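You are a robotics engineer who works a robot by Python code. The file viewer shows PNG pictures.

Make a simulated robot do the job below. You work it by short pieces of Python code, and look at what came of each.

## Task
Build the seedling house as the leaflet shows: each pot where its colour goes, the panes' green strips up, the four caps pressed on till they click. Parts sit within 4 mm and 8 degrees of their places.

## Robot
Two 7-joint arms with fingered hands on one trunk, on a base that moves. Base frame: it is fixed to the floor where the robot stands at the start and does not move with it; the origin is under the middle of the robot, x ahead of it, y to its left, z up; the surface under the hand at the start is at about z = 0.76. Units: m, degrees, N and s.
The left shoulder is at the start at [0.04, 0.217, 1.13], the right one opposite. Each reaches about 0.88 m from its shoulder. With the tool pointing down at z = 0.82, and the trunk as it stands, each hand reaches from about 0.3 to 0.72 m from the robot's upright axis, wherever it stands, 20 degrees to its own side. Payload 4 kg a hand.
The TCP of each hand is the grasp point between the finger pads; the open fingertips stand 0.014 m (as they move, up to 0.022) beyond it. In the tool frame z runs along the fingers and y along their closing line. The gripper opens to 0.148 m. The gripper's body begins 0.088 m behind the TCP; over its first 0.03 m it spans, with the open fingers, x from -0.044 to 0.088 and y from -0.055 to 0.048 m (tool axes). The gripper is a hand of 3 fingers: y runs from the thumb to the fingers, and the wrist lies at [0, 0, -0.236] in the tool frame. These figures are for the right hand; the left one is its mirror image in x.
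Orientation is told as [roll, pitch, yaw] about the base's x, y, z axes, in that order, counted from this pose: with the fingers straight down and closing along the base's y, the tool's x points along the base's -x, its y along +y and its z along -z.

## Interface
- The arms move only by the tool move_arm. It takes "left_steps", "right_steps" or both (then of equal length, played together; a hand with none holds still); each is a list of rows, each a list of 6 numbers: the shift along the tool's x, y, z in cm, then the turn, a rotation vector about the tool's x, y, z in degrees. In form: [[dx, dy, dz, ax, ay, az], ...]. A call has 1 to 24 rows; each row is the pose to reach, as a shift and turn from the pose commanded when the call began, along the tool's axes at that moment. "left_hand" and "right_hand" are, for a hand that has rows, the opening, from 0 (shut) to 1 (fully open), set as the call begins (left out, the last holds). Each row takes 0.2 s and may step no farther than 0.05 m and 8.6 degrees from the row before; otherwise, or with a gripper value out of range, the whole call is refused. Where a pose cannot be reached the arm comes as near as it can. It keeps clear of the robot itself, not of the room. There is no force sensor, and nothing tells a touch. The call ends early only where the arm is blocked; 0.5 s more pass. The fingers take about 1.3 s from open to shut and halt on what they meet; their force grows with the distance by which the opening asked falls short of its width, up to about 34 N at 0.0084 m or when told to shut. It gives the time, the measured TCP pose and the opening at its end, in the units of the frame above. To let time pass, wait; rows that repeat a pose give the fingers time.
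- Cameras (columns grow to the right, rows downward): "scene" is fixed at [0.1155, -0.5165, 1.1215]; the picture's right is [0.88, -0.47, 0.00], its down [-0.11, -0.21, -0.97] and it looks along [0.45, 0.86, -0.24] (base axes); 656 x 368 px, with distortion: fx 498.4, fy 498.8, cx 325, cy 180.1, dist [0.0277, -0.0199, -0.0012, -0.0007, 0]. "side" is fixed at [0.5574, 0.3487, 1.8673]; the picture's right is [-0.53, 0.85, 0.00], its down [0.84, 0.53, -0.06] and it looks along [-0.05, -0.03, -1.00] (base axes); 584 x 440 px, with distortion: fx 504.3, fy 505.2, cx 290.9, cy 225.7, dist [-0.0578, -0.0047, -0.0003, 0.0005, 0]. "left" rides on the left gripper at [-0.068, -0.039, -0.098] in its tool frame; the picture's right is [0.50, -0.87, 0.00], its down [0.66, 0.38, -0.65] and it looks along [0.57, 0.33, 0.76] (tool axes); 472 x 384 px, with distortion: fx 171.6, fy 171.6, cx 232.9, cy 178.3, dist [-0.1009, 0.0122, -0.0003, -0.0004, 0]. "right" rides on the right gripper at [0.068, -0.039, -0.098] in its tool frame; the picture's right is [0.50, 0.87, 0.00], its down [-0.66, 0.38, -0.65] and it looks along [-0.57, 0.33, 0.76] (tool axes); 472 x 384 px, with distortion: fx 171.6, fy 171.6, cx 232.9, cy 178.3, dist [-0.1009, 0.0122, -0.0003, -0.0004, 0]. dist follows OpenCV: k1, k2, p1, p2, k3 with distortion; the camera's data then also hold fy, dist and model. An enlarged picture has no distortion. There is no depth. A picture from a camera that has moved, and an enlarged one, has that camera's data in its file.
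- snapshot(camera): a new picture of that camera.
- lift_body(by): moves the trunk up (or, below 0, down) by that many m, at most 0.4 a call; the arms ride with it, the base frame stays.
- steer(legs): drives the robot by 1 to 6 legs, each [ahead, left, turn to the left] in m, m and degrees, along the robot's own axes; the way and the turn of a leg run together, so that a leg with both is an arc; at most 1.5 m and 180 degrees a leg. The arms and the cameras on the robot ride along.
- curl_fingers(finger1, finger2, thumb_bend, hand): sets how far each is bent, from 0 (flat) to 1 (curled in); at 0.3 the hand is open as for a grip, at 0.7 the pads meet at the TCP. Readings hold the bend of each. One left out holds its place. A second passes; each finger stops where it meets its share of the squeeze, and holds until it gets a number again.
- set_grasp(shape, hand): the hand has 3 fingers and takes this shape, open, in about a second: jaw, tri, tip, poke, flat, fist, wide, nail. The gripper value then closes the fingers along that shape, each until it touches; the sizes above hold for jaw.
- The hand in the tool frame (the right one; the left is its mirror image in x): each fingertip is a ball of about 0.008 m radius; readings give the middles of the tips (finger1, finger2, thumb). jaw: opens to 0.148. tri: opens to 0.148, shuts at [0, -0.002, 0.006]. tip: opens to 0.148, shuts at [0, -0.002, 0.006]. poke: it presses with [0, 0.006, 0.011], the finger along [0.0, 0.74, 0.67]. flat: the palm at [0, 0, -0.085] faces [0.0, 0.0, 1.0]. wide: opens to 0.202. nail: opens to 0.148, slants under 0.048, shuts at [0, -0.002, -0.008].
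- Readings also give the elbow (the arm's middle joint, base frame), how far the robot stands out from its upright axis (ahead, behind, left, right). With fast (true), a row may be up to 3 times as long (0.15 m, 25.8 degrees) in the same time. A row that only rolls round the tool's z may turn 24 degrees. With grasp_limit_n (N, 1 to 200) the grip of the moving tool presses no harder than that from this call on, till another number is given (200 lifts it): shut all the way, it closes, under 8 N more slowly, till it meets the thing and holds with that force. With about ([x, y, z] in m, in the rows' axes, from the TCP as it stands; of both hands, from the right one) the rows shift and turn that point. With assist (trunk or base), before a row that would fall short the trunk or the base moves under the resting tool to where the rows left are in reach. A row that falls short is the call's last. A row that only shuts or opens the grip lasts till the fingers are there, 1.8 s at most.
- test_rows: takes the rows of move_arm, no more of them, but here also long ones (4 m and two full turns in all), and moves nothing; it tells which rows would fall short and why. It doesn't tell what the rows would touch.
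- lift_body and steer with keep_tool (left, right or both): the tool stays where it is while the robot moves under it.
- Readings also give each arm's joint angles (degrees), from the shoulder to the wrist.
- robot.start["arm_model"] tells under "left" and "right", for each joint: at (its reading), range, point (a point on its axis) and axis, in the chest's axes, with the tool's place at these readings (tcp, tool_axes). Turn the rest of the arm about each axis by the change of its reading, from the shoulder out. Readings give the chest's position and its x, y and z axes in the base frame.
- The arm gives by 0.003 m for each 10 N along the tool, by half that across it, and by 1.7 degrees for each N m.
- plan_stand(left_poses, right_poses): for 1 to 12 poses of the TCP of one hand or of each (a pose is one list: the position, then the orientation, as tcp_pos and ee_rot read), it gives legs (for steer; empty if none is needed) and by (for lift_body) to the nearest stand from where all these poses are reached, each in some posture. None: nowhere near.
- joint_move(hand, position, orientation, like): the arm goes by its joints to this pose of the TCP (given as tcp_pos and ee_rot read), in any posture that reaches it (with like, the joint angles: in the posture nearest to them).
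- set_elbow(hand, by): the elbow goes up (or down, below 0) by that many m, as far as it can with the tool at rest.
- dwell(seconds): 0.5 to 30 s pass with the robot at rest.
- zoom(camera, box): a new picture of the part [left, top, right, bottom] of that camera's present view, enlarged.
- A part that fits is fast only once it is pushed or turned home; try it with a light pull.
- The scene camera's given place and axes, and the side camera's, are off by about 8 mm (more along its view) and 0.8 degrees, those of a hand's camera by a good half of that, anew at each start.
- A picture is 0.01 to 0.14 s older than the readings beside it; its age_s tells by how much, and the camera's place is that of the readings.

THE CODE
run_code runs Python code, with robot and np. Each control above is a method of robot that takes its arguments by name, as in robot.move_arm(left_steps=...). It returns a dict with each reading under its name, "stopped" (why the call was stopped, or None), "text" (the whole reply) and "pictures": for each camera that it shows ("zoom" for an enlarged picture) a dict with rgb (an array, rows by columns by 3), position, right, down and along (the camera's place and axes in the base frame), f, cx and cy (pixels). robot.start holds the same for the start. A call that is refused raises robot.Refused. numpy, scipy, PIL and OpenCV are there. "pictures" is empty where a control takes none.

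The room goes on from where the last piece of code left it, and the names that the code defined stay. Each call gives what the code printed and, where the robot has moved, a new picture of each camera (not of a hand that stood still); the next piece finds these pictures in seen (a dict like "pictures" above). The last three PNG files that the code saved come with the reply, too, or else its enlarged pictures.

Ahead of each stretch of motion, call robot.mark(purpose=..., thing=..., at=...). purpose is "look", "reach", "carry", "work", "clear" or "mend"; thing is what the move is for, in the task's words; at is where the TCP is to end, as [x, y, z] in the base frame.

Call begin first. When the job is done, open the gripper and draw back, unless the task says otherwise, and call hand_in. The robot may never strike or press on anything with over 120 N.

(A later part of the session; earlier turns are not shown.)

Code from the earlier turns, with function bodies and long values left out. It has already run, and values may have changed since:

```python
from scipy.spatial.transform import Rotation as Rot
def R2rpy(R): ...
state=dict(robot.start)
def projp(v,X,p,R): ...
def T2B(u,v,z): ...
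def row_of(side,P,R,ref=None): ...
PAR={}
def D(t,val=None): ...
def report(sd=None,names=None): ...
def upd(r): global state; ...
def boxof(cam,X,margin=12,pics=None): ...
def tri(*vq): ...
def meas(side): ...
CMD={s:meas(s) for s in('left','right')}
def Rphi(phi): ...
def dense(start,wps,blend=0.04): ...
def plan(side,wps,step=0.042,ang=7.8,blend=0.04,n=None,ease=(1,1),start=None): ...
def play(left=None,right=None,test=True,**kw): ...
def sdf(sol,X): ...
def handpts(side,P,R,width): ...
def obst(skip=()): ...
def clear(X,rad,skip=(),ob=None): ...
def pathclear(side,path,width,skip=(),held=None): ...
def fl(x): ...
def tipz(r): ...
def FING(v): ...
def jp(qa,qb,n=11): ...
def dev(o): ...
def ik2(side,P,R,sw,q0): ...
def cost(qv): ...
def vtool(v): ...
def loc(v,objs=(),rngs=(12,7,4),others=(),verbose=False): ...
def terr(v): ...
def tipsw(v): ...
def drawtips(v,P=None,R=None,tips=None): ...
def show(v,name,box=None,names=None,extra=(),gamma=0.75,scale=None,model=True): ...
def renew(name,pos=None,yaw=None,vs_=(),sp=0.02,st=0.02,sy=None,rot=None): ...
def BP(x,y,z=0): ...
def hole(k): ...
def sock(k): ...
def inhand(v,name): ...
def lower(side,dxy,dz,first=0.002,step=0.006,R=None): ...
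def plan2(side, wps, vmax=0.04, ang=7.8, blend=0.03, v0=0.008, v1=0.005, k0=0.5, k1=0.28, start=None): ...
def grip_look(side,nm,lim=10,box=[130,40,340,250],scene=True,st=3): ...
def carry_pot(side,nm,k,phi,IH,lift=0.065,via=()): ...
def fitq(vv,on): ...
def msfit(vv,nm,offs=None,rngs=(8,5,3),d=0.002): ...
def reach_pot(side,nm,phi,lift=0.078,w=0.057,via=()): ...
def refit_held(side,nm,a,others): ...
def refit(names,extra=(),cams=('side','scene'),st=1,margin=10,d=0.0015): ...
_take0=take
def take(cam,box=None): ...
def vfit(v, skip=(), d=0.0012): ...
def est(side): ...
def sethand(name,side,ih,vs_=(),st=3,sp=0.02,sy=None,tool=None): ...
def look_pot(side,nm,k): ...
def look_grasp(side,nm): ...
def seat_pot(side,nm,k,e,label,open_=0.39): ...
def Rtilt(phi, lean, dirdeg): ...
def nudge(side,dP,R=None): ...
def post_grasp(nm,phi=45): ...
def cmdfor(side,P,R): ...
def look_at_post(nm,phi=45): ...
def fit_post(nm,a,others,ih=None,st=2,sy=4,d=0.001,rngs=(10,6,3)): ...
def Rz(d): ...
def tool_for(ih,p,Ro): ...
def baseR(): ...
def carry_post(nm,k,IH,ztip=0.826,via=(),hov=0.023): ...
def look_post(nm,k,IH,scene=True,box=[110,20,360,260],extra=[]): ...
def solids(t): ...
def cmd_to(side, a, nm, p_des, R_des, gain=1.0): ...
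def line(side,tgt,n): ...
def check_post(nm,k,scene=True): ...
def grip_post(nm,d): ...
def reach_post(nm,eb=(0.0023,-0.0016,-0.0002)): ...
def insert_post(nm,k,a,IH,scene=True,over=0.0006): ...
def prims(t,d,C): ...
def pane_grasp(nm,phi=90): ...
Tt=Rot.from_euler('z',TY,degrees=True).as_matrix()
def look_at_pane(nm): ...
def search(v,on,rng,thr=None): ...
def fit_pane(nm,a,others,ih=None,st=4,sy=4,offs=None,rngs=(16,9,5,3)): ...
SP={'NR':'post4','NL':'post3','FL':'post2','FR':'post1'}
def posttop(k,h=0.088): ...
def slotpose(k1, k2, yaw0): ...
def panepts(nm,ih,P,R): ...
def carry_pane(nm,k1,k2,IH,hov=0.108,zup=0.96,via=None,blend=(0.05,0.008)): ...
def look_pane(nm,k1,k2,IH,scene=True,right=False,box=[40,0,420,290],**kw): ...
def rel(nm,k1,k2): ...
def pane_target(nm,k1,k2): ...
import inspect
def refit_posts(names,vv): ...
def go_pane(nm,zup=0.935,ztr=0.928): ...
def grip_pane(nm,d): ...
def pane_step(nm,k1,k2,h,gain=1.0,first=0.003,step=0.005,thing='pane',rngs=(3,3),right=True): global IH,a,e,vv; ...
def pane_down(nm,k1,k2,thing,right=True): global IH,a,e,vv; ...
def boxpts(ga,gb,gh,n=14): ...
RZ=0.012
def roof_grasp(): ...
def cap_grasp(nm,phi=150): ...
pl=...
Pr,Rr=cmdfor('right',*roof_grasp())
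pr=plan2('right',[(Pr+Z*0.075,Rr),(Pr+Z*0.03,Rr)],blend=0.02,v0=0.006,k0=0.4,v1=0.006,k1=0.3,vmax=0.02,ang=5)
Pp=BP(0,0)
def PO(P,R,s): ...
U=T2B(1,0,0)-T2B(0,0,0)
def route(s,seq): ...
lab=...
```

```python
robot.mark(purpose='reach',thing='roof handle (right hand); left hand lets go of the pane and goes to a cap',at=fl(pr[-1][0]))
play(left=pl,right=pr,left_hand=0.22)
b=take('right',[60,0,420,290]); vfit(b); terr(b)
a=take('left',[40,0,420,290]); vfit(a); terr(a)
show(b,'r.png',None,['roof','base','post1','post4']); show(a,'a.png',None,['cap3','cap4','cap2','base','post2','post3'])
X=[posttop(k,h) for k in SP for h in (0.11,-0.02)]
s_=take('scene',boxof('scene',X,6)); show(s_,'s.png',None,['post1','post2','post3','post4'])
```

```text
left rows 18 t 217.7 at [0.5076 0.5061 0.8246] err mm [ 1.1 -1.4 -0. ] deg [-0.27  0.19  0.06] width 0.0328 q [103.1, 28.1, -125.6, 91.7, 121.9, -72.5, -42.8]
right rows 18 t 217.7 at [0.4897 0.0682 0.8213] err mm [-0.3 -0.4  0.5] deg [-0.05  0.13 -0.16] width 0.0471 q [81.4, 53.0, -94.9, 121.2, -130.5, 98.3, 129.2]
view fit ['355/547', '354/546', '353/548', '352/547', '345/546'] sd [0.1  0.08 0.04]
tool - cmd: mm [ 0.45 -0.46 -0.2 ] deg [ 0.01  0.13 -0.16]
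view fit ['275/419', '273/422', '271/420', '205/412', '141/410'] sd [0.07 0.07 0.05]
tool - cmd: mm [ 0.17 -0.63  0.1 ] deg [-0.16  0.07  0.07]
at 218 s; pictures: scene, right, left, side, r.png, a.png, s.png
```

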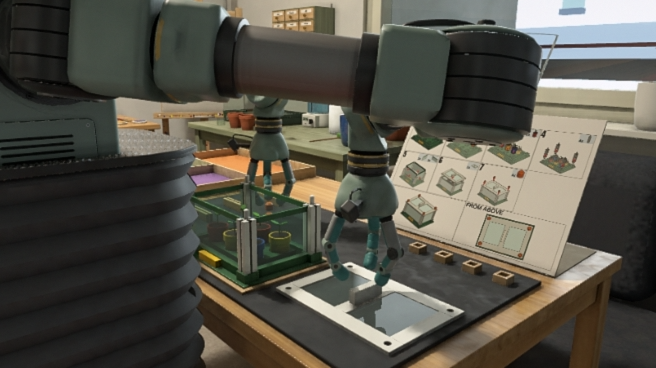

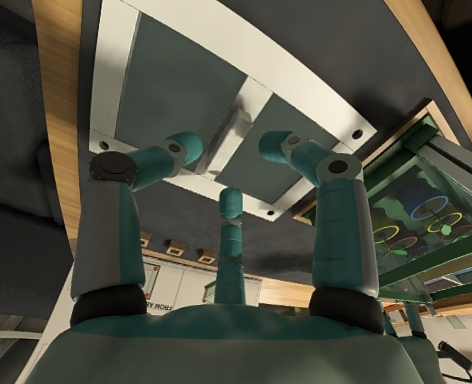

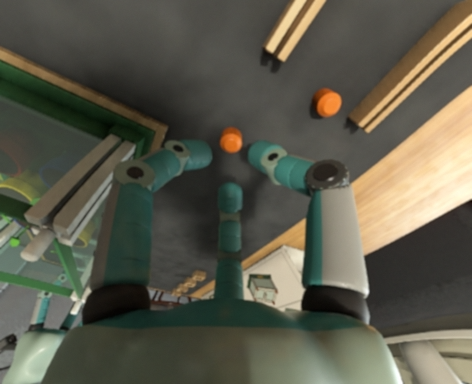

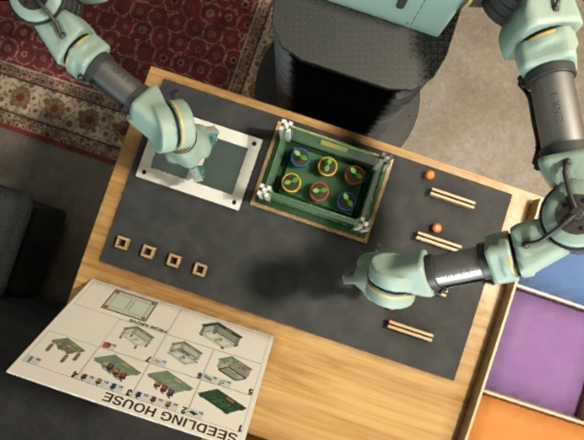

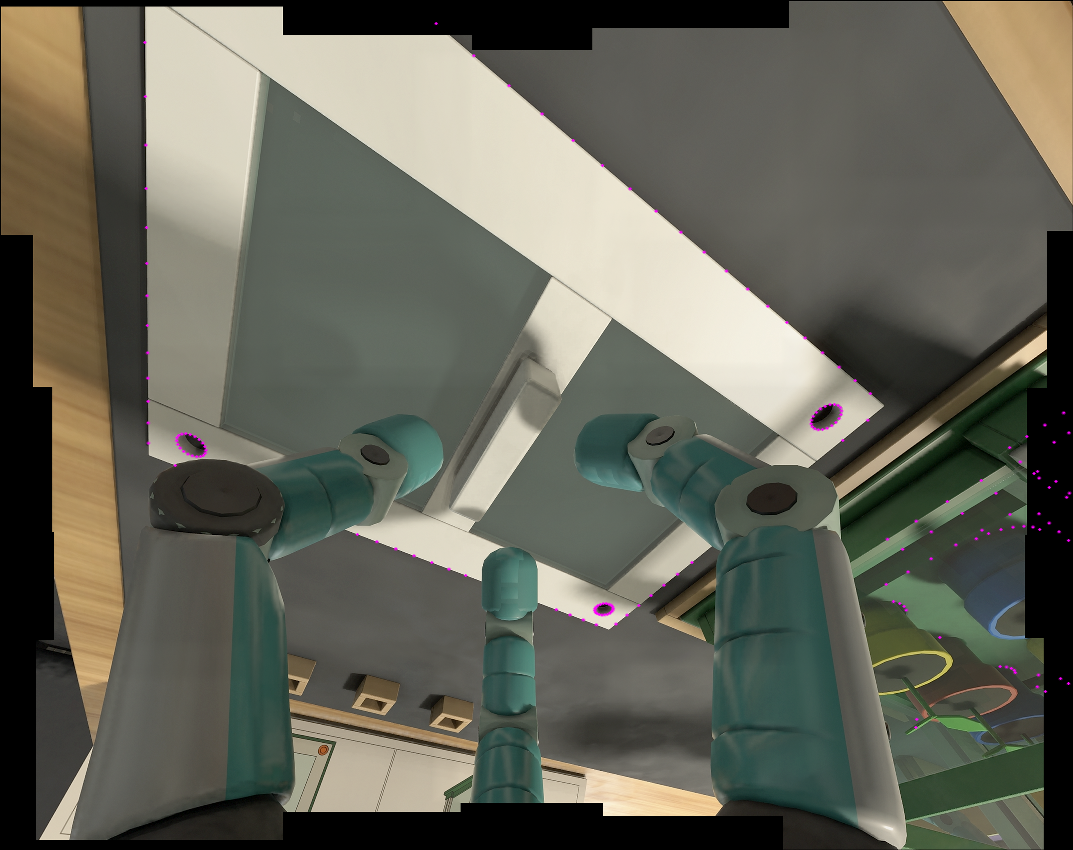

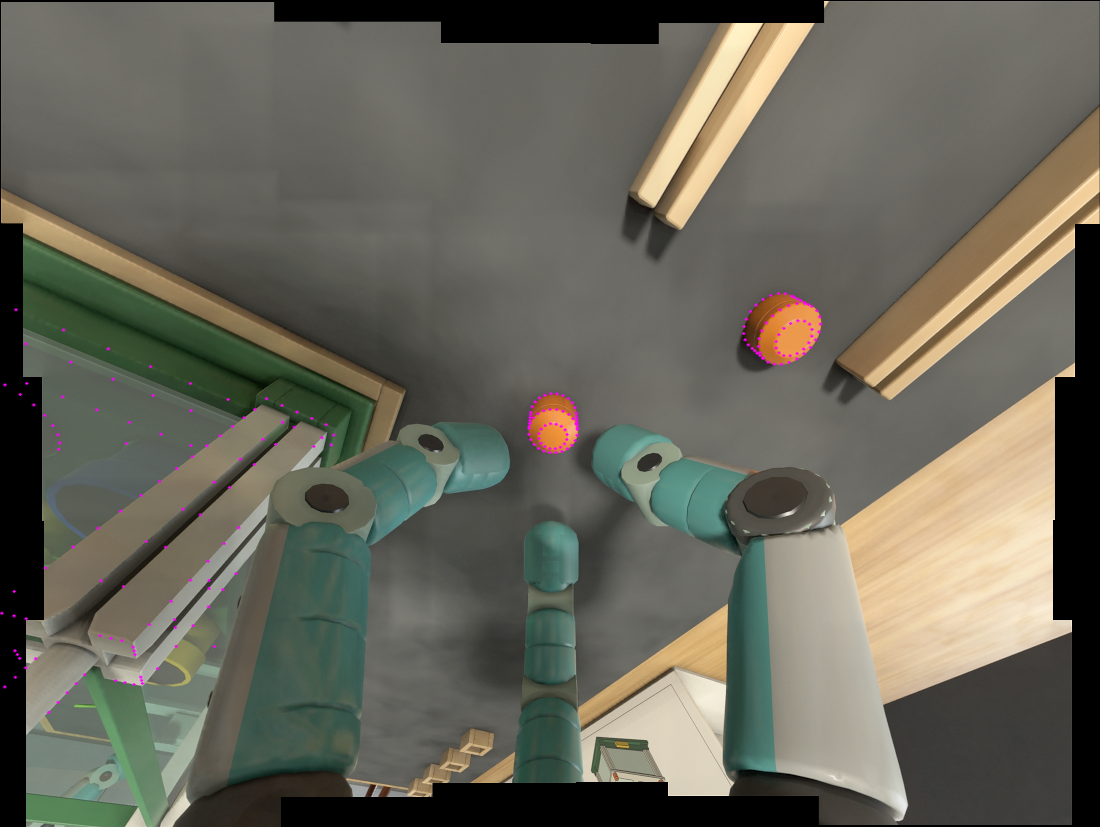

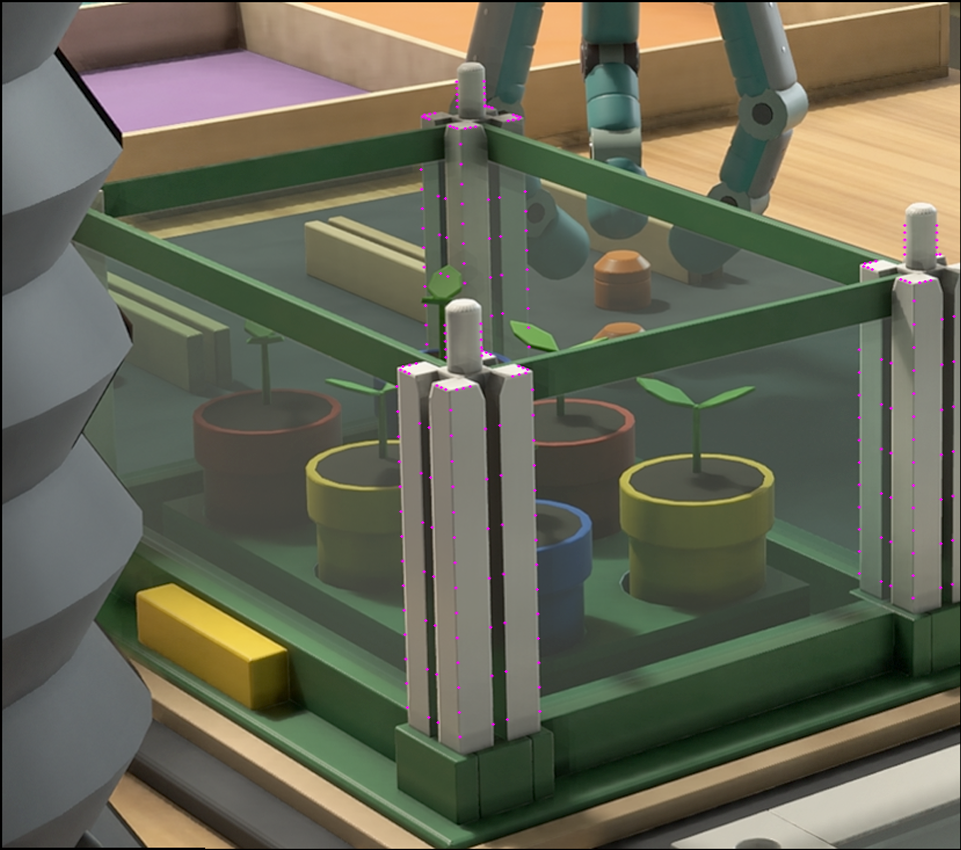

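```python
V0={'left':vtool(a),'right':vtool(b)}; M0={s:meas(s) for s in('left','right')}
robot.mark(purpose='reach',thing='roof and caps: a short step back to have the near ones in reach',at=fl(CMD['right'][0]))
r=upd(robot.steer(legs=[[-0.05,0,0]],keep_tool='both'))
print(r['text'][:1500])
for s in('left','right'):
    P,R=meas(s); print(s,(P-M0[s][0])*1000,Rot.from_matrix(R@M0[s][1].T).as_rotvec(degrees=True))
```

```text
time_s: 219.5
left_tcp_pos: [0.5092, 0.5086, 0.8247]
left_ee_rot: [0.2, -0.3, 163.8]
left_width: 0.0328
left_shape: jaw
left_bend: [0.61, 0.61, 0.61]
left_fingertips: [[-0.0212, 0.0122, 0.0068], [0.0208, 0.0113, 0.0058], [-0.0008, -0.0243, 0.0057]]
left_joint angles: [99.7, 23.8, -123.5, 76.5, 127.9, -76.2, -52.2]
left_elbow: [0.2776, 0.6064, 1.1772]
right_tcp_pos: [0.4905, 0.0697, 0.8213]
right_ee_rot: [0.0, 0.1, 13.6]
right_width: 0.0471
right_shape: jaw
right_bend: [0.58, 0.57, 0.57]
right_fingertips: [[0.027, 0.015, 0.0062], [-0.0271, 0.0163, 0.0063], [-0.0002, -0.0308, 0.0064]]
right_joint angles: [82.0, 48.8, -94.4, 109.7, -128.0, 97.5, 122.1]
right_elbow: [0.3901, -0.205, 1.0977]
trunk travel left (down, up): [-0.307, 0.198]
robot x, y, heading: [-0.0136, 0.1805, 13.8]
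stands out: [0.642, 0.276, 0.438, 0.525]
chest position: [-0.0098, 0.198, 1.1377]
chest axes: [[0.9713, 0.2378, -0.0056], [-0.2379, 0.9712, -0.0136], [0.0022, 0.0145, 0.9999]]
left [ 0.8892  2.8007 -0.4309] [ 0.008   0.0957 -0.0138]
right [ 0.6524  0.8633 -1.0363] [0.0033 0.0736 0.0584]
at 219 s; pictures: scene, side
```

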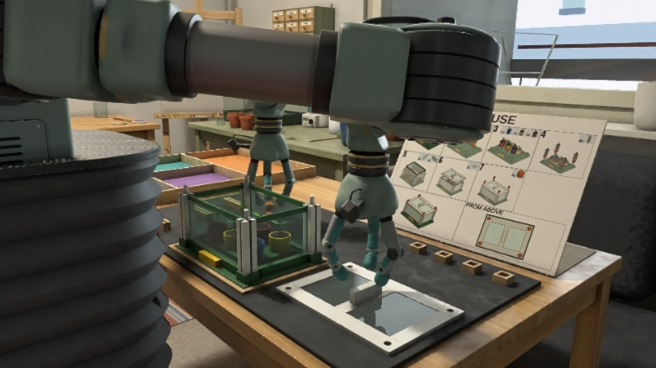

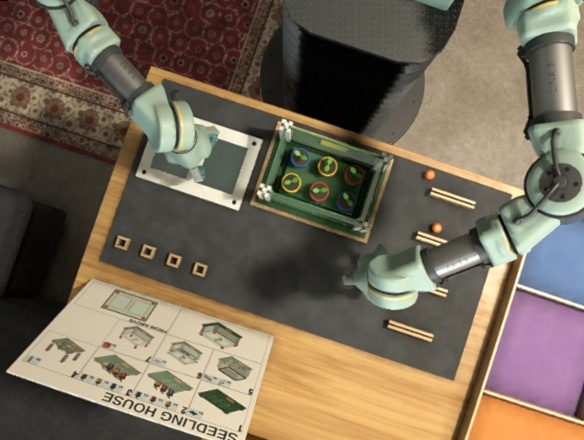

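```python
print(robot.test_rows(left_steps=[[0]*6],right_steps=[[0]*6])['text'])
b=take('right',[60,0,420,290]); vfit(b,d=0.002); terr(b)
a=take('left',[40,0,420,290]); vfit(a,d=0.002); terr(a)
for s,v in(('left',a),('right',b)):
    P,R=vtool(v); print(s,'moved',(P-V0[s][0])*1000,Rot.from_matrix(R@V0[s][1].T).as_rotvec(degrees=True))
    tp=np.array(state[s+'_fingertips']); print((tp@CMD[s][1].T+CMD[s][0]).round(4).tolist())
X=[posttop(k,h) for k in SP for h in (0.11,-0.02)]
s_=take('scene',boxof('scene',X,8)); 
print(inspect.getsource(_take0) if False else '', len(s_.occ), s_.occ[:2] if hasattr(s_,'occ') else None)
show(s_,'s.png',None,['post1','post2','post3','post4'])
```

```text
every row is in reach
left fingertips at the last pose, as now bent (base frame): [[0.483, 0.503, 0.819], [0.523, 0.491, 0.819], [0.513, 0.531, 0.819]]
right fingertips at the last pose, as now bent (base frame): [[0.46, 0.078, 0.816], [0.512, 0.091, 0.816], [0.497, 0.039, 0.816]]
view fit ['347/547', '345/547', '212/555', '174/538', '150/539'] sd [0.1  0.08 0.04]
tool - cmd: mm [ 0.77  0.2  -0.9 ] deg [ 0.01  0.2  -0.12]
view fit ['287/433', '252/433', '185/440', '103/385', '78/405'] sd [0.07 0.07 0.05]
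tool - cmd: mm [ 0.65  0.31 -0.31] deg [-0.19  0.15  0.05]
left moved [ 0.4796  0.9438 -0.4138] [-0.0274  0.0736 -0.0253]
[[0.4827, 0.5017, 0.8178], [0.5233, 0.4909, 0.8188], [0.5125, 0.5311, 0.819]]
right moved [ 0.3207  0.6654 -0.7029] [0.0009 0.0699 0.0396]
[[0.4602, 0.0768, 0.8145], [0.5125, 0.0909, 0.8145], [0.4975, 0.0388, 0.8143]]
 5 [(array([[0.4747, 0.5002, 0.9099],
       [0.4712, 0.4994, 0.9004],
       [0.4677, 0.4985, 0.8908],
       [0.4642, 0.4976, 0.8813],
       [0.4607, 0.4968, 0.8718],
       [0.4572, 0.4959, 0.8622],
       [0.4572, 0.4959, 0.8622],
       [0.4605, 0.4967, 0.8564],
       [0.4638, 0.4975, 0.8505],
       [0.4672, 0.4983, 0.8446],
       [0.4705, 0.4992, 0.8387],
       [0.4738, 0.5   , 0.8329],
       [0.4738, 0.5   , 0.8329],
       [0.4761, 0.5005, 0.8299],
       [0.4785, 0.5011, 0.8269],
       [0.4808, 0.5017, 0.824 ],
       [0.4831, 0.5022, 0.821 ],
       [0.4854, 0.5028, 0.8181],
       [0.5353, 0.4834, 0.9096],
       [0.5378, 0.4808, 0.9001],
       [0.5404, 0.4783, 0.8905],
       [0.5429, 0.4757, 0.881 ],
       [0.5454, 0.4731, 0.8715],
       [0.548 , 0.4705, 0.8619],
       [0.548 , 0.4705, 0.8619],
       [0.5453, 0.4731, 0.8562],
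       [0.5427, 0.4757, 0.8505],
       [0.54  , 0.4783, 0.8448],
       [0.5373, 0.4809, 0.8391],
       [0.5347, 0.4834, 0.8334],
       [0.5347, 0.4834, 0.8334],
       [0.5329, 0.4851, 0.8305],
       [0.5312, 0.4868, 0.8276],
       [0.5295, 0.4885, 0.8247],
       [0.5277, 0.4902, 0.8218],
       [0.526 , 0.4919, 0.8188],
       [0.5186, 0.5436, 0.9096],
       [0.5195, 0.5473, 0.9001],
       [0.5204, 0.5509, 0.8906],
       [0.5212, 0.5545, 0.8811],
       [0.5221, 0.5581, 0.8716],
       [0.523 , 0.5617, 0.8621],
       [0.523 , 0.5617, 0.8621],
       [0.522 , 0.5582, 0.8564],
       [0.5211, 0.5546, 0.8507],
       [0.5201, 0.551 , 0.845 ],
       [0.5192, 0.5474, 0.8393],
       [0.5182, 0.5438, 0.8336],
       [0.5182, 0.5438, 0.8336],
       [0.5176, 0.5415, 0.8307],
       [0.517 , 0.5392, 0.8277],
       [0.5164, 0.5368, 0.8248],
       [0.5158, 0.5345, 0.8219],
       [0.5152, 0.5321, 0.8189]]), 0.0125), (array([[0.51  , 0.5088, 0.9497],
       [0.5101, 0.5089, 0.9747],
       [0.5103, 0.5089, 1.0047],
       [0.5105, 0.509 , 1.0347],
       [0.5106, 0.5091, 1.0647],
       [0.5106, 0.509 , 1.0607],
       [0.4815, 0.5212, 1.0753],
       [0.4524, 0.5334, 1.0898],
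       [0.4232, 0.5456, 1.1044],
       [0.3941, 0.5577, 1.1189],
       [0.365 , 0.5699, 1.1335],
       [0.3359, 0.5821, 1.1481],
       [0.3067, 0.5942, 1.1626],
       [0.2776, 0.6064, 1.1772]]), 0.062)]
at 219 s; pictures: scene, side, s.png
```

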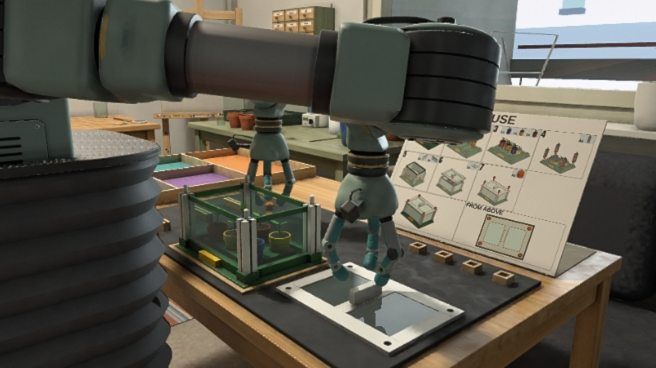

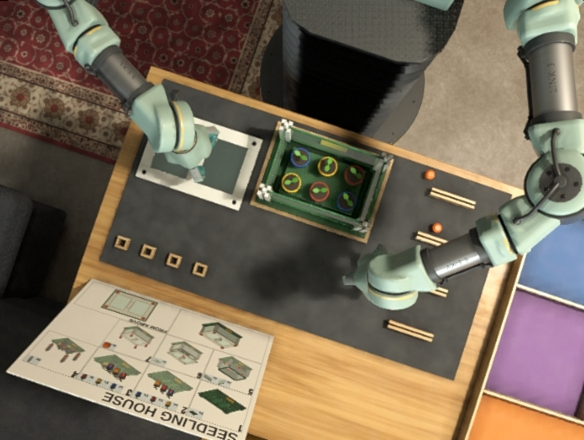

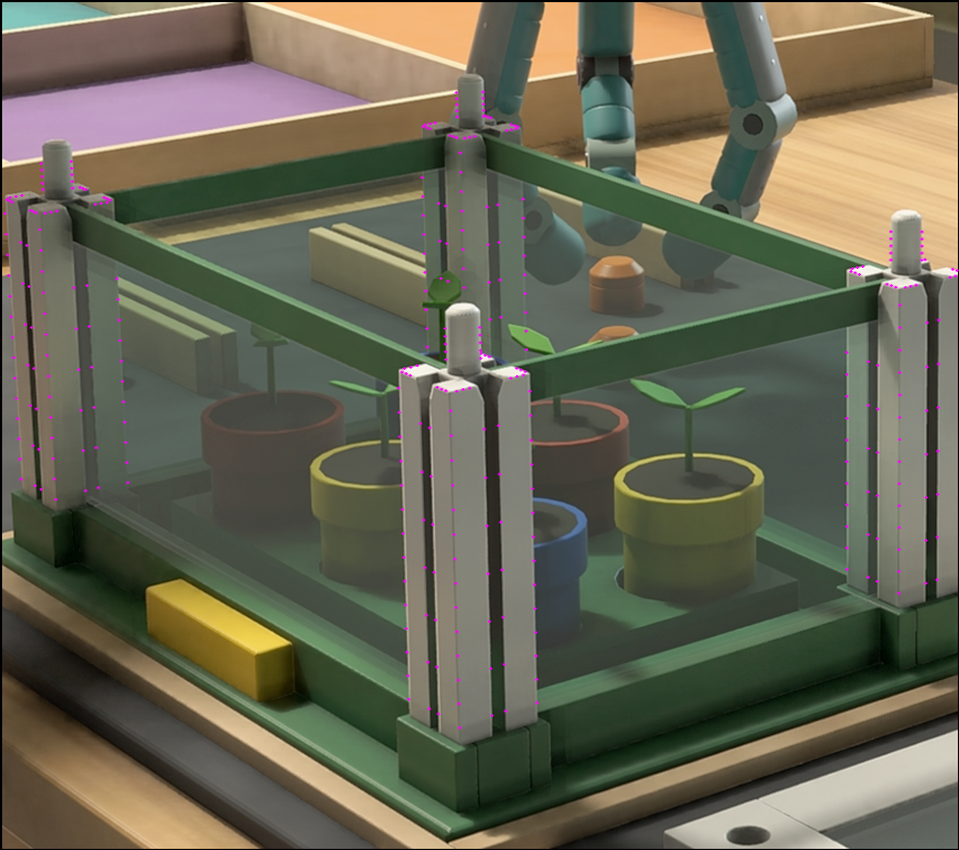

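```python
X=[posttop(k,h) for k in SP for h in (0.11,-0.02)]
s_=take('scene',boxof('scene',X,16))
k0={k:posttop(k).copy() for k in SP}
refit_posts(['post1','post2','post3','post4'],[s_])
for k in SP: print(k,'top moved',Tt.T@(posttop(k)-k0[k])*1000,'vs socket',Tt.T@(posttop(k)-sock(k))*1000)
def ring(c,r,n=40,R=np.eye(3)):
    t=np.linspace(0,2*np.pi,n,endpoint=False); return c+np.c_[r*np.cos(t),r*np.sin(t),0*t]@R.T
z_=take('scene',boxof('scene',[posttop('NR',0.11),posttop('NR',0.08)],14)); Cw,Rc=vpose(z_)
show(z_,'s.png',None,['post4'],extra=[(projp(z_,ring(posttop('NR',0.103),0.0028),Cw,Rc),(255,0,0)),(projp(z_,ring(posttop('NR',0.088),0.004),Cw,Rc),(0,255,0))])
```

```text
post1 fit ['79/92']
post1  [0.4834 0.2358 0.7915] uv [0.5255 0.1148] tilt [ 0.4  -0.32] yaw 13.25 ('sd', array([0.61, 1.25, 0.52]))
post2 fit ['62/72']
post2  [0.434  0.4397 0.7914] uv [0.5256 0.3246] tilt [ 0.39 -0.13] yaw 13.29 ('sd', array([0.5 , 1.37, 0.44]))
post3 fit ['85/97']
post3  [0.3014 0.4075 0.7912] uv [0.3892 0.3247] tilt [0.06 0.11] yaw 13.34 ('sd', array([0.3 , 1.4 , 0.44]))
post4 fit ['95/101']
post4  [0.3514 0.2037 0.7913] uv [0.3896 0.1148] tilt [ 0.28 -0.14] yaw 14.70 ('sd', array([0.42, 1.27, 0.49]))
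NR top moved [ 0.1162  0.0737 -0.0416] vs socket [ 0.2594  0.001  88.4371]
NL top moved [0.4379 0.0537 0.7396] vs socket [ 0.3271 -0.283  88.3637]
FL top moved [ 0.1971 -0.2107 -0.0322] vs socket [-0.0311 -0.8007 88.4833]
FR top moved [-0.2741 -0.2114  0.0607] vs socket [-0.4325 -0.1101 88.585 ]
at 219 s; pictures: s.png
```

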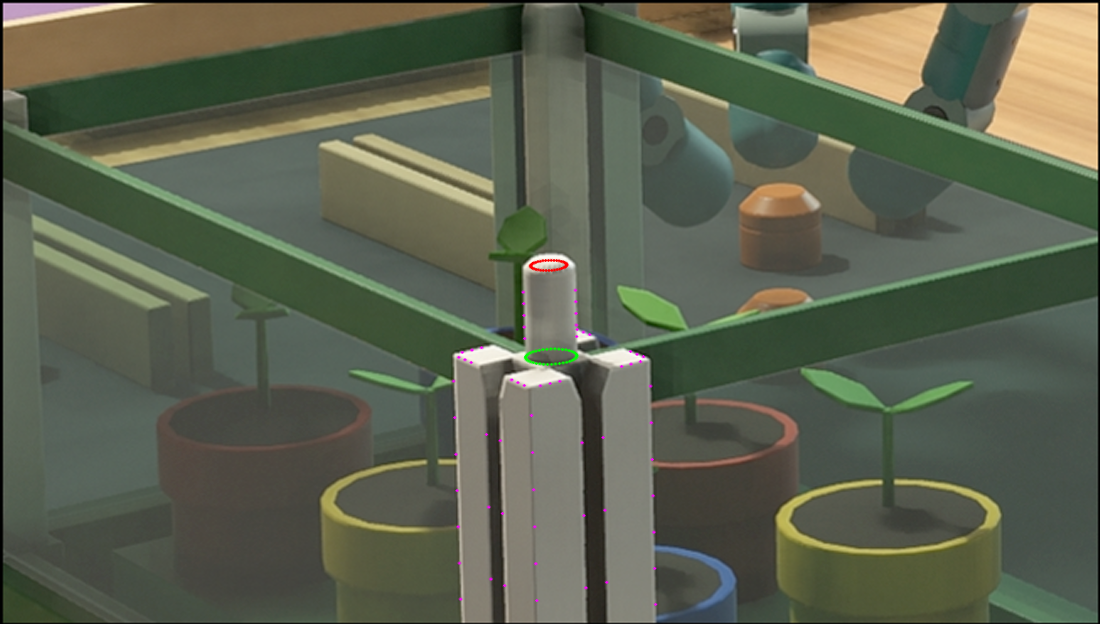

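```python
P,R=vtool(b); Pg,Rg=roof_grasp(); d=Pg-P; print(Tt.T@d*1000,Rot.from_matrix(Rg@R.T).as_rotvec(degrees=True))
dd=d.copy(); dd[:2]*=0.6
Rn=Rot.from_rotvec(0.7*Rot.from_matrix(Rg@R.T).as_rotvec()).as_matrix()@CMD['right'][1]
path=lower('right',dd,-d[2]-0.0003,first=0.005,step=0.008,R=Rn)
robot.mark(purpose='reach',thing='roof handle',at=fl(path[-1][0]))
play(right=path)
play(right=[CMD['right']],right_hand=0.11,grasp_limit_n=24); print(state['right_fingertips'])
def fit_roof(b,others,ih=None,st=2,sy=2,rngs=(8,5,3),offs=None):
    vv=[b]+others
    if ih is None: renew('roof',vs_=vv,st=st,sy=sy,sp=0.004,rot=PAR[CUR['roof']][3:5])
    else: sethand('roof','right',ih,vs_=vv,st=st,sy=sy,sp=0.004,tool=vtool(b))
    sd=msfit(vv,'roof',offs=offs,rngs=rngs,d=0.0015); report(sd,['roof']); ih=inhand(b,'roof'); Ri=ih[1]
    print('  sd ang',np.degrees(sd[CUR['roof']][3:]).round(2),'in hand: grip point',(ih[0]+Ri[:,2]*RZ)*1000,'up axis',np.degrees(Ri[:2,2]).round(2),'yaw in hand %.2f'%np.degrees(np.arcsin(Ri[0,1]))); return ih
def roofbox(m=10):
    p,Ro=opose(PAR[CUR['roof']]); return boxof('scene',[p+Ro@[x,y,z] for x in(-0.085,0.085) for y in(-0.125,0.125) for z in(-0.03,0.01)],m)
b=take('right',[20,0,460,290]); vfit(b,['roof']); terr(b); s_=take('scene',roofbox())
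IR=fit_roof(b,[s_])
show(b,'r.png',None,['roof']); show(s_,'s.png',None,['roof'])
```

```text
[ -0.2433   0.1576 -29.1013] [-0.0641 -0.1041  0.1233]
right rows 4 t 220.8 at [0.4888 0.0679 0.7935] err mm [-1.  -0.8  1.6] deg [-0.05  0.26 -0.2 ] width 0.0471 q [78.5, 48.3, -94.7, 108.5, -129.9, 94.7, 123.2]
right rows 1 t 222.2 at [0.489  0.0681 0.7933] err mm [-0.9 -0.5  1.3] deg [-0.09  0.25 -0.19] width 0.0177 q [78.5, 48.2, -94.8, 108.5, -130.0, 94.7, 123.3]
[[0.0058, 0.0069, 0.0031], [-0.0084, 0.0081, 0.002], [0.0003, -0.0169, 0.0059]]
view fit ['466/621', '466/621', '465/621', '461/621', '294/620'] sd [0.09 0.07 0.05]
tool - cmd: mm [-0.91  0.02 -0.32] deg [-0.06  0.24 -0.23]
roof fit ['250/275', '250/275', '250/275', '249/275', '249/275', '249/275', '249/275']
roof   [0.492  0.0639 0.7728] uv [ 0.4931 -0.0542] tilt [ 0.05 -0.  ] yaw 13.58 ('sd', array([0.04, 0.05, 0.03]))
  sd ang [0.02 0.03 0.02] in hand: grip point [-1.8279 -5.4047  6.8134] up axis [ 0.09 -0.08] yaw in hand 0.03
at 222 s; pictures: scene, right, side, r.png, s.png
```

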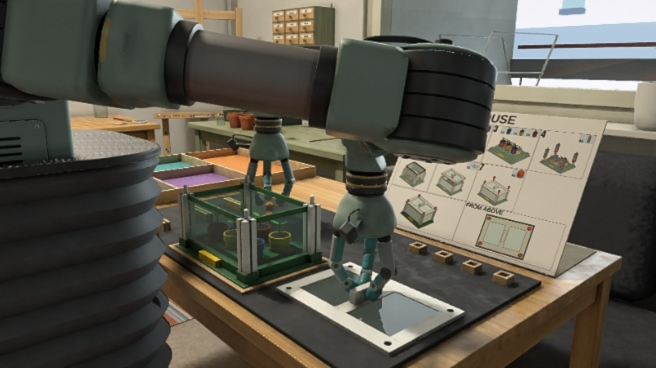

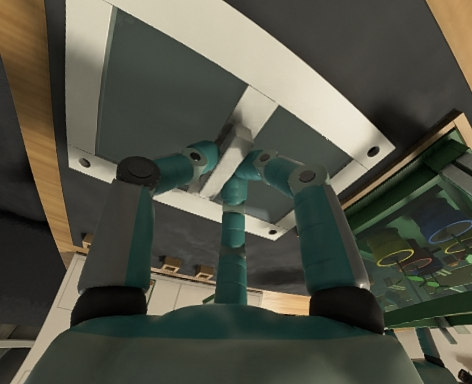

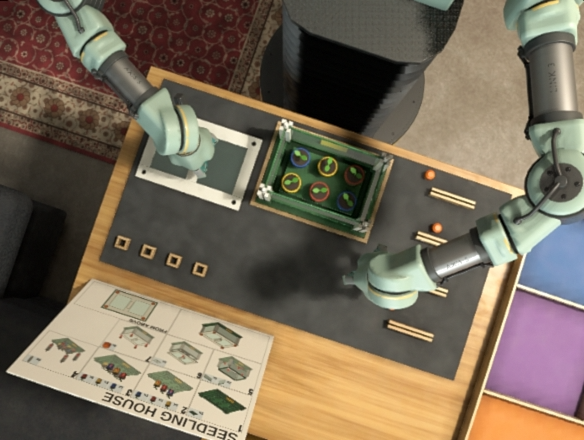

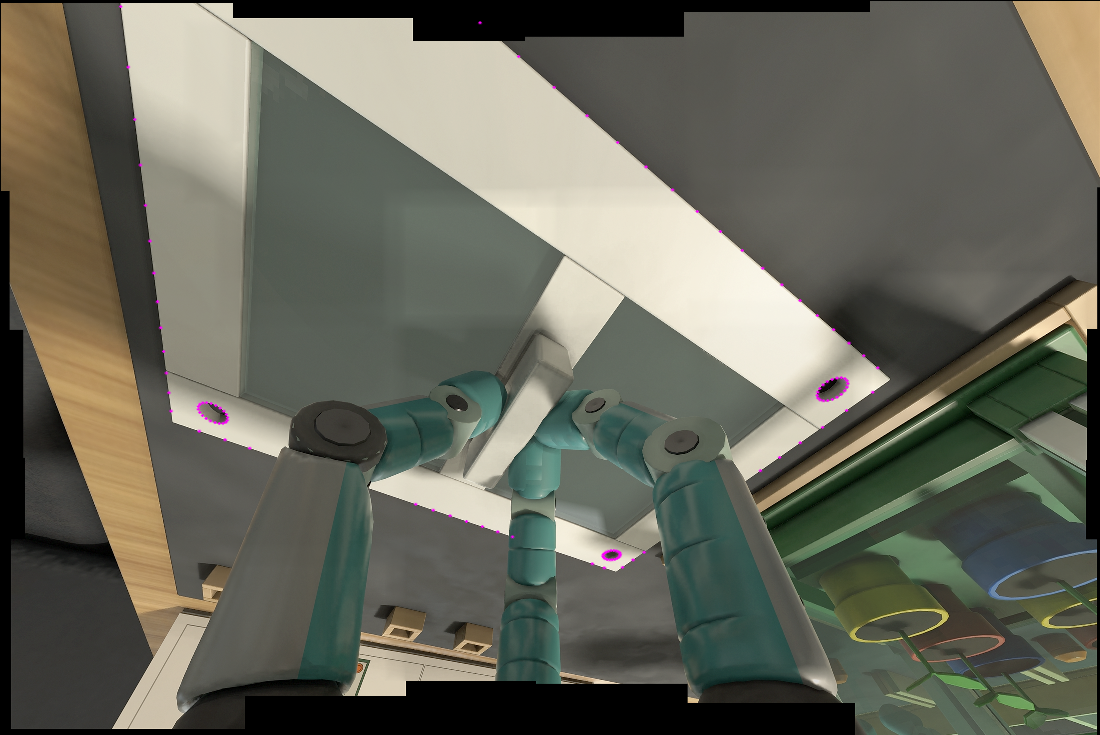

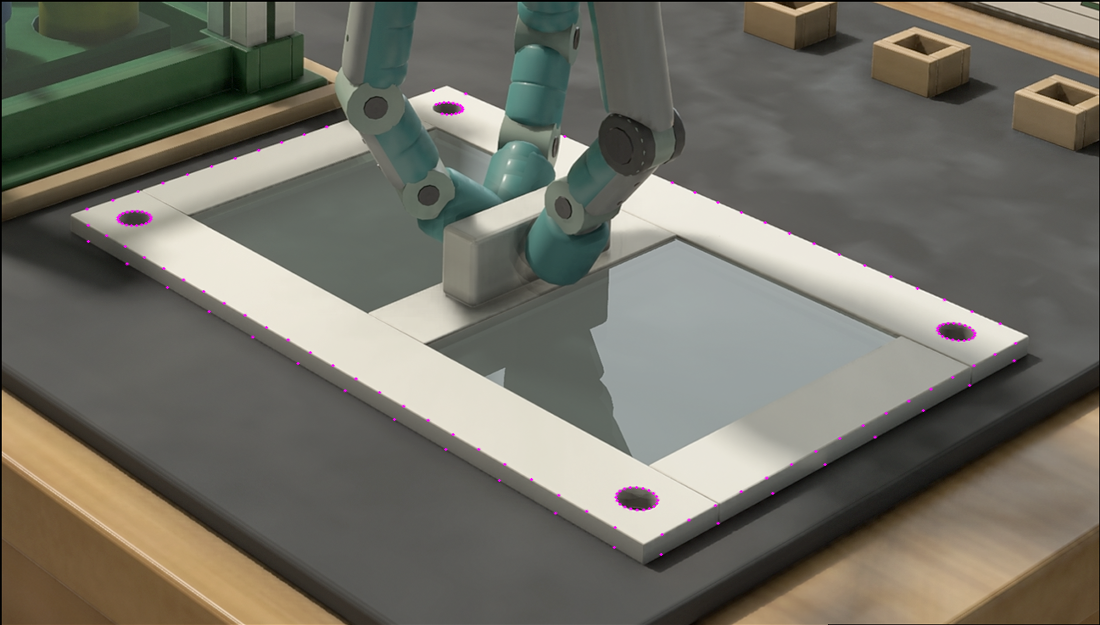

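```python
P0,R0_=CMD['right']
path=plan2('right',[(P0+Z*0.135+(T2B(-0.003,0.004,0)-T2B(0,0,0)),R0_)],v0=0.004,k0=0.5,v1=0.008,k1=0.4,vmax=0.03)
print([round(p[0][2],3) for p in path])
robot.mark(purpose='carry',thing='roof',at=fl(np.r_[BP(0,0)[:2],0.904]))
play(right=path); print(state['right_fingertips'])
sethand('roof','right',IR)
b=take('right',[20,0,460,290]); vfit(b,['roof']); terr(b); s_=take('scene',roofbox())
rd=np.radians; ax=Tt@np.array([1.,0,0])
IR=fit_roof(b,[s_],IR,st=5,rngs=(24,14,8,5,3),offs=[np.r_[0,0,0,ax[:2]*rd(t),0] for t in(0,2,-2,4,-4)])
show(b,'r.png',None,['roof']); show(s_,'s.png',None,['roof'])
```

```text
[np.float64(0.797), np.float64(0.804), np.float64(0.816), np.float64(0.834), np.float64(0.861), np.float64(0.887), np.float64(0.905), np.float64(0.918), np.float64(0.927)]
right rows 9 t 224.6 at [0.4859 0.0716 0.9267] err mm [-0.1 -0.3 -0.3] deg [ 0.06  0.26 -0.21] width 0.0179 q [94.0, 49.6, -90.9, 112.6, -122.0, 109.7, 117.8]
[[0.0069, 0.0077, 0.0048], [-0.01, 0.0085, 0.0026], [0.0006, -0.0181, 0.0065]]
view fit ['722/983', '721/984', '718/984', '716/984', '697/984'] sd [0.1  0.1  0.09]
tool - cmd: mm [-0.55  0.08 -1.24] deg [ 0.09  0.18 -0.26]
roof fit ['219/261', '86/262', '72/261', '58/259', '43/260']
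roof   [0.4881 0.0671 0.9059] uv [ 0.4902 -0.0502] tilt [1.57 1.82] yaw 13.66 ('sd', array([0.04, 0.06, 0.03]))
  sd ang [0.02 0.03 0.03] in hand: grip point [-1.7733 -5.7707  7.8538] up axis [-1.41 -1.86] yaw in hand 0.11
at 225 s; pictures: scene, right, side, r.png, s.png
```

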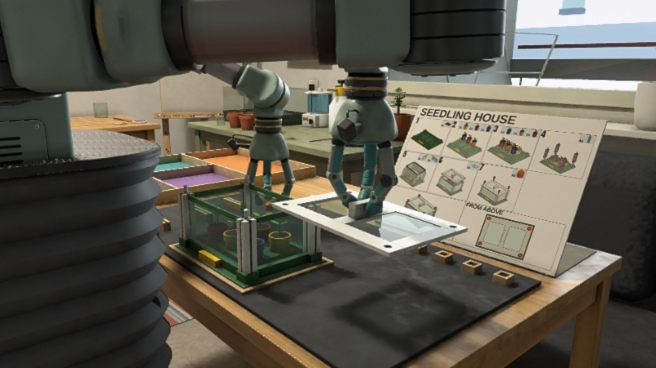

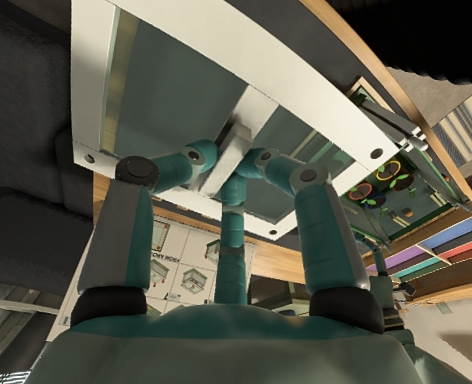

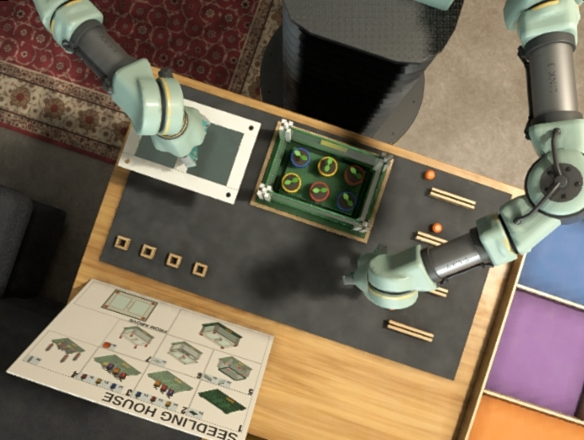

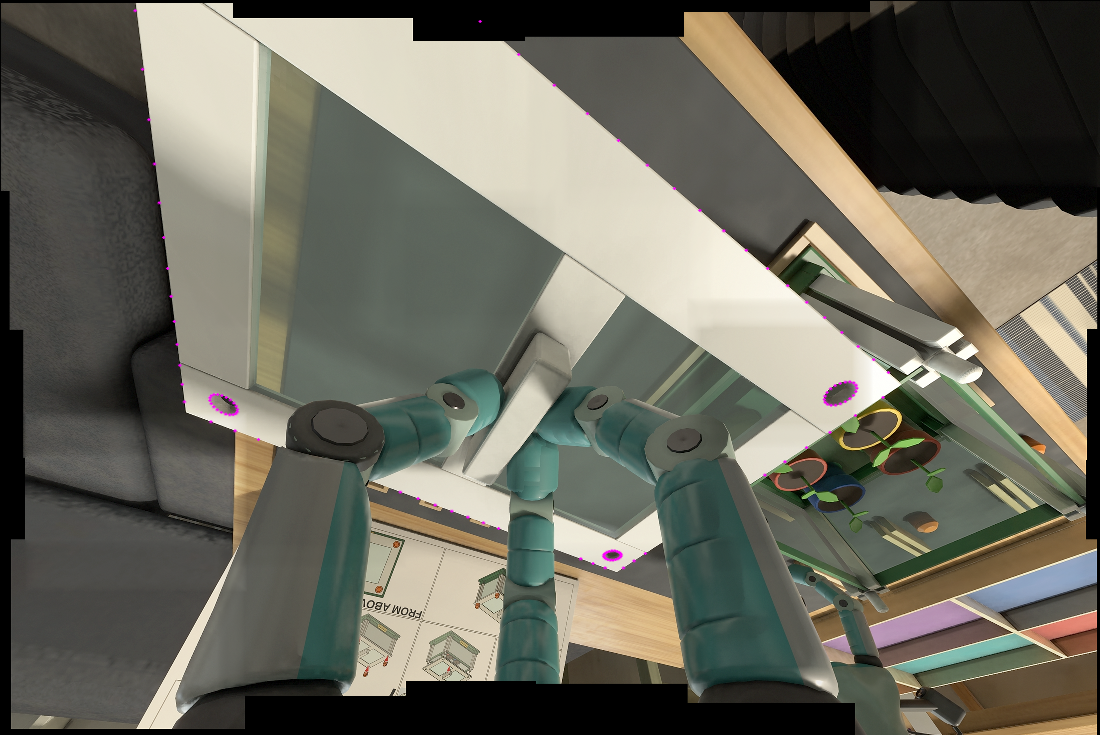

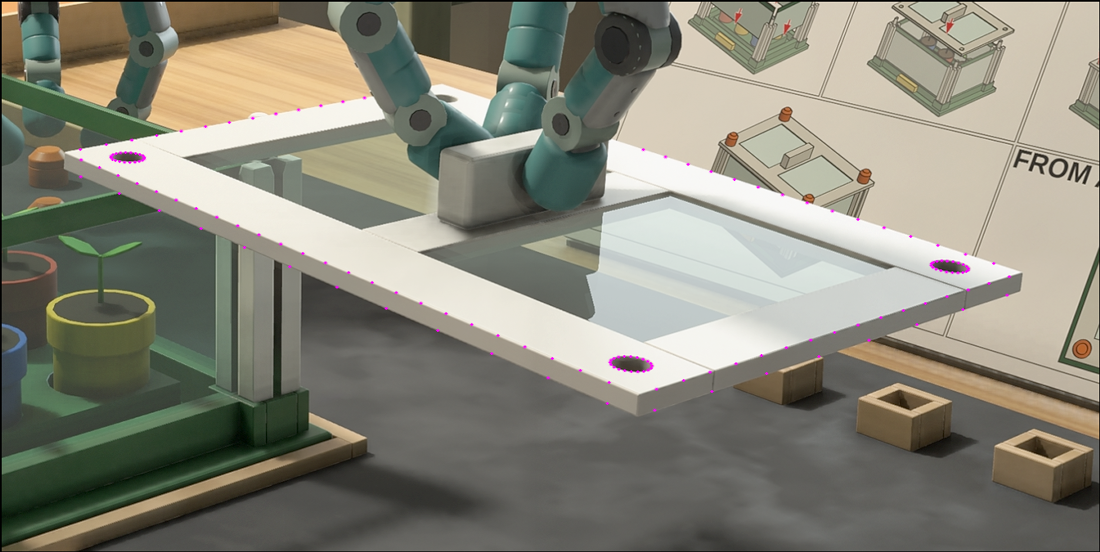

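```python
RT=0.0060; SH=0.8793
KS={'NR':(-1,-1),'NL':(-1,1),'FL':(1,1),'FR':(1,-1)}
def roof_target():
    Q=np.array([posttop(k,0.1) for k in KS]); c=Q.mean(0); d=D('roof'); H=np.array([[KS[k][0]*d['ha'],KS[k][1]*d['hb']] for k in KS]); q=(Q-c)[:,:2]
    y=np.arctan2((H[:,0]*q[:,1]-H[:,1]*q[:,0]).sum(),(H*q).sum()); c[2]=SH+RT; return c,Rot.from_euler('z',y).as_matrix()
def roof_rel():
    p,Ro=opose(PAR[CUR['roof']]); d=D('roof')
    for k in KS:
        h=p+Ro@[KS[k][0]*d['ha'],KS[k][1]*d['hb'],-RT]; q=posttop(k,0.1); print('  ',k,'hole - pin (u,v) mm',(Tt.T@(h-q))[:2].round(5)*1000,'underside above shoulder %.1f'%((h[2]-SH)*1000))
c,Rs=roof_target(); print(Tt.T@c,np.degrees(np.arctan2(Rs[1,0],Rs[0,0])))
Pt,Rt=cmd_to('right',b,'roof',c+Z*0.025,Rs); P0,R0_=CMD['right']
w1=P0+(Pt-P0)*0.10; w1[2]=Pt[2]+0.012
w2=P0+(Pt-P0)*0.93; w2[2]=Pt[2]+0.010
path=plan2('right',[(w1,Rt),(w2,Rt),(Pt,Rt)],blend=[0.015,0.012],v0=0.006,k0=0.4,v1=0.005,k1=0.3,vmax=0.032)
print(len(path),[(Tt.T@p[0]).round(3).tolist() for p in path])
robot.mark(purpose='carry',thing='roof',at=fl(Pt-Z*0.025))
play(right=path); print(state['right_fingertips'])
def look_roof(rngs=(12,8,5,3)):
    global IR,b,s_
    sethand('roof','right',IR)
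    b=take('right',[20,0,460,290]); vfit(b,['roof']); terr(b); s_=take('scene',roofbox())
    IR=fit_roof(b,[s_],IR,st=3,rngs=rngs,offs=[np.zeros(6)]+[np.r_[0,0,0,ax[:2]*rd(t),0] for t in(1,-1)]); roof_rel()
    show(b,'r.png',None,['roof','post1','post2','post3','post4']); show(s_,'s.png',None,['roof','post1','post2','post3','post4'])
look_roof()
```

```text
[0.4572 0.2193 0.8853] 13.577473223186786
15 [[0.488, -0.039, 0.93], [0.487, -0.031, 0.936], [0.486, -0.017, 0.941], [0.483, 0.004, 0.943], [0.479, 0.033, 0.943], [0.476, 0.063, 0.942], [0.472, 0.094, 0.942], [0.468, 0.124, 0.942], [0.465, 0.153, 0.942], [0.462, 0.175, 0.941], [0.46, 0.192, 0.941], [0.458, 0.205, 0.94], [0.457, 0.214, 0.937], [0.456, 0.22, 0.934], [0.456, 0.225, 0.931]]
right rows 15 t 228.2 at [0.3897 0.328  0.9324] err mm [0.1 1.5 1.3] deg [ 0.04 -0.01 -0.22] width 0.0166 q [93.4, 8.7, -87.6, 103.0, -125.6, 114.3, 146.9]
[[0.0061, 0.0072, 0.0035], [-0.0093, 0.0079, 0.0029], [0.0006, -0.0181, 0.0065]]
view fit ['58/64', '58/64', '58/64', '32/68', '32/69'] sd [0.65 0.39 0.3 ]
tool - cmd: mm [1.1  1.87 1.17] deg [-0.02 -0.03 -0.27]
roof fit ['103/260', '84/259', '79/259']
roof   [0.3939 0.3227 0.9122] uv [0.459  0.2205] tilt [0.76 0.68] yaw 12.90 ('sd', array([0.06, 0.13, 0.06]))
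  sd ang [0.03 0.04 0.04] in hand: grip point [-1.6557 -6.1091  8.4076] up axis [-2.07 -2.92] yaw in hand -0.59
   NR hole - pin (u,v) mm [0.16 1.93] underside above shoulder 25.8
   NL hole - pin (u,v) mm [2.89 2.05] underside above shoulder 29.1
   FL hole - pin (u,v) mm [3.26 0.79] underside above shoulder 27.9
   FR hole - pin (u,v) mm [0.84 0.22] underside above shoulder 24.7
at 228 s; pictures: scene, right, side, r.png, s.png
```

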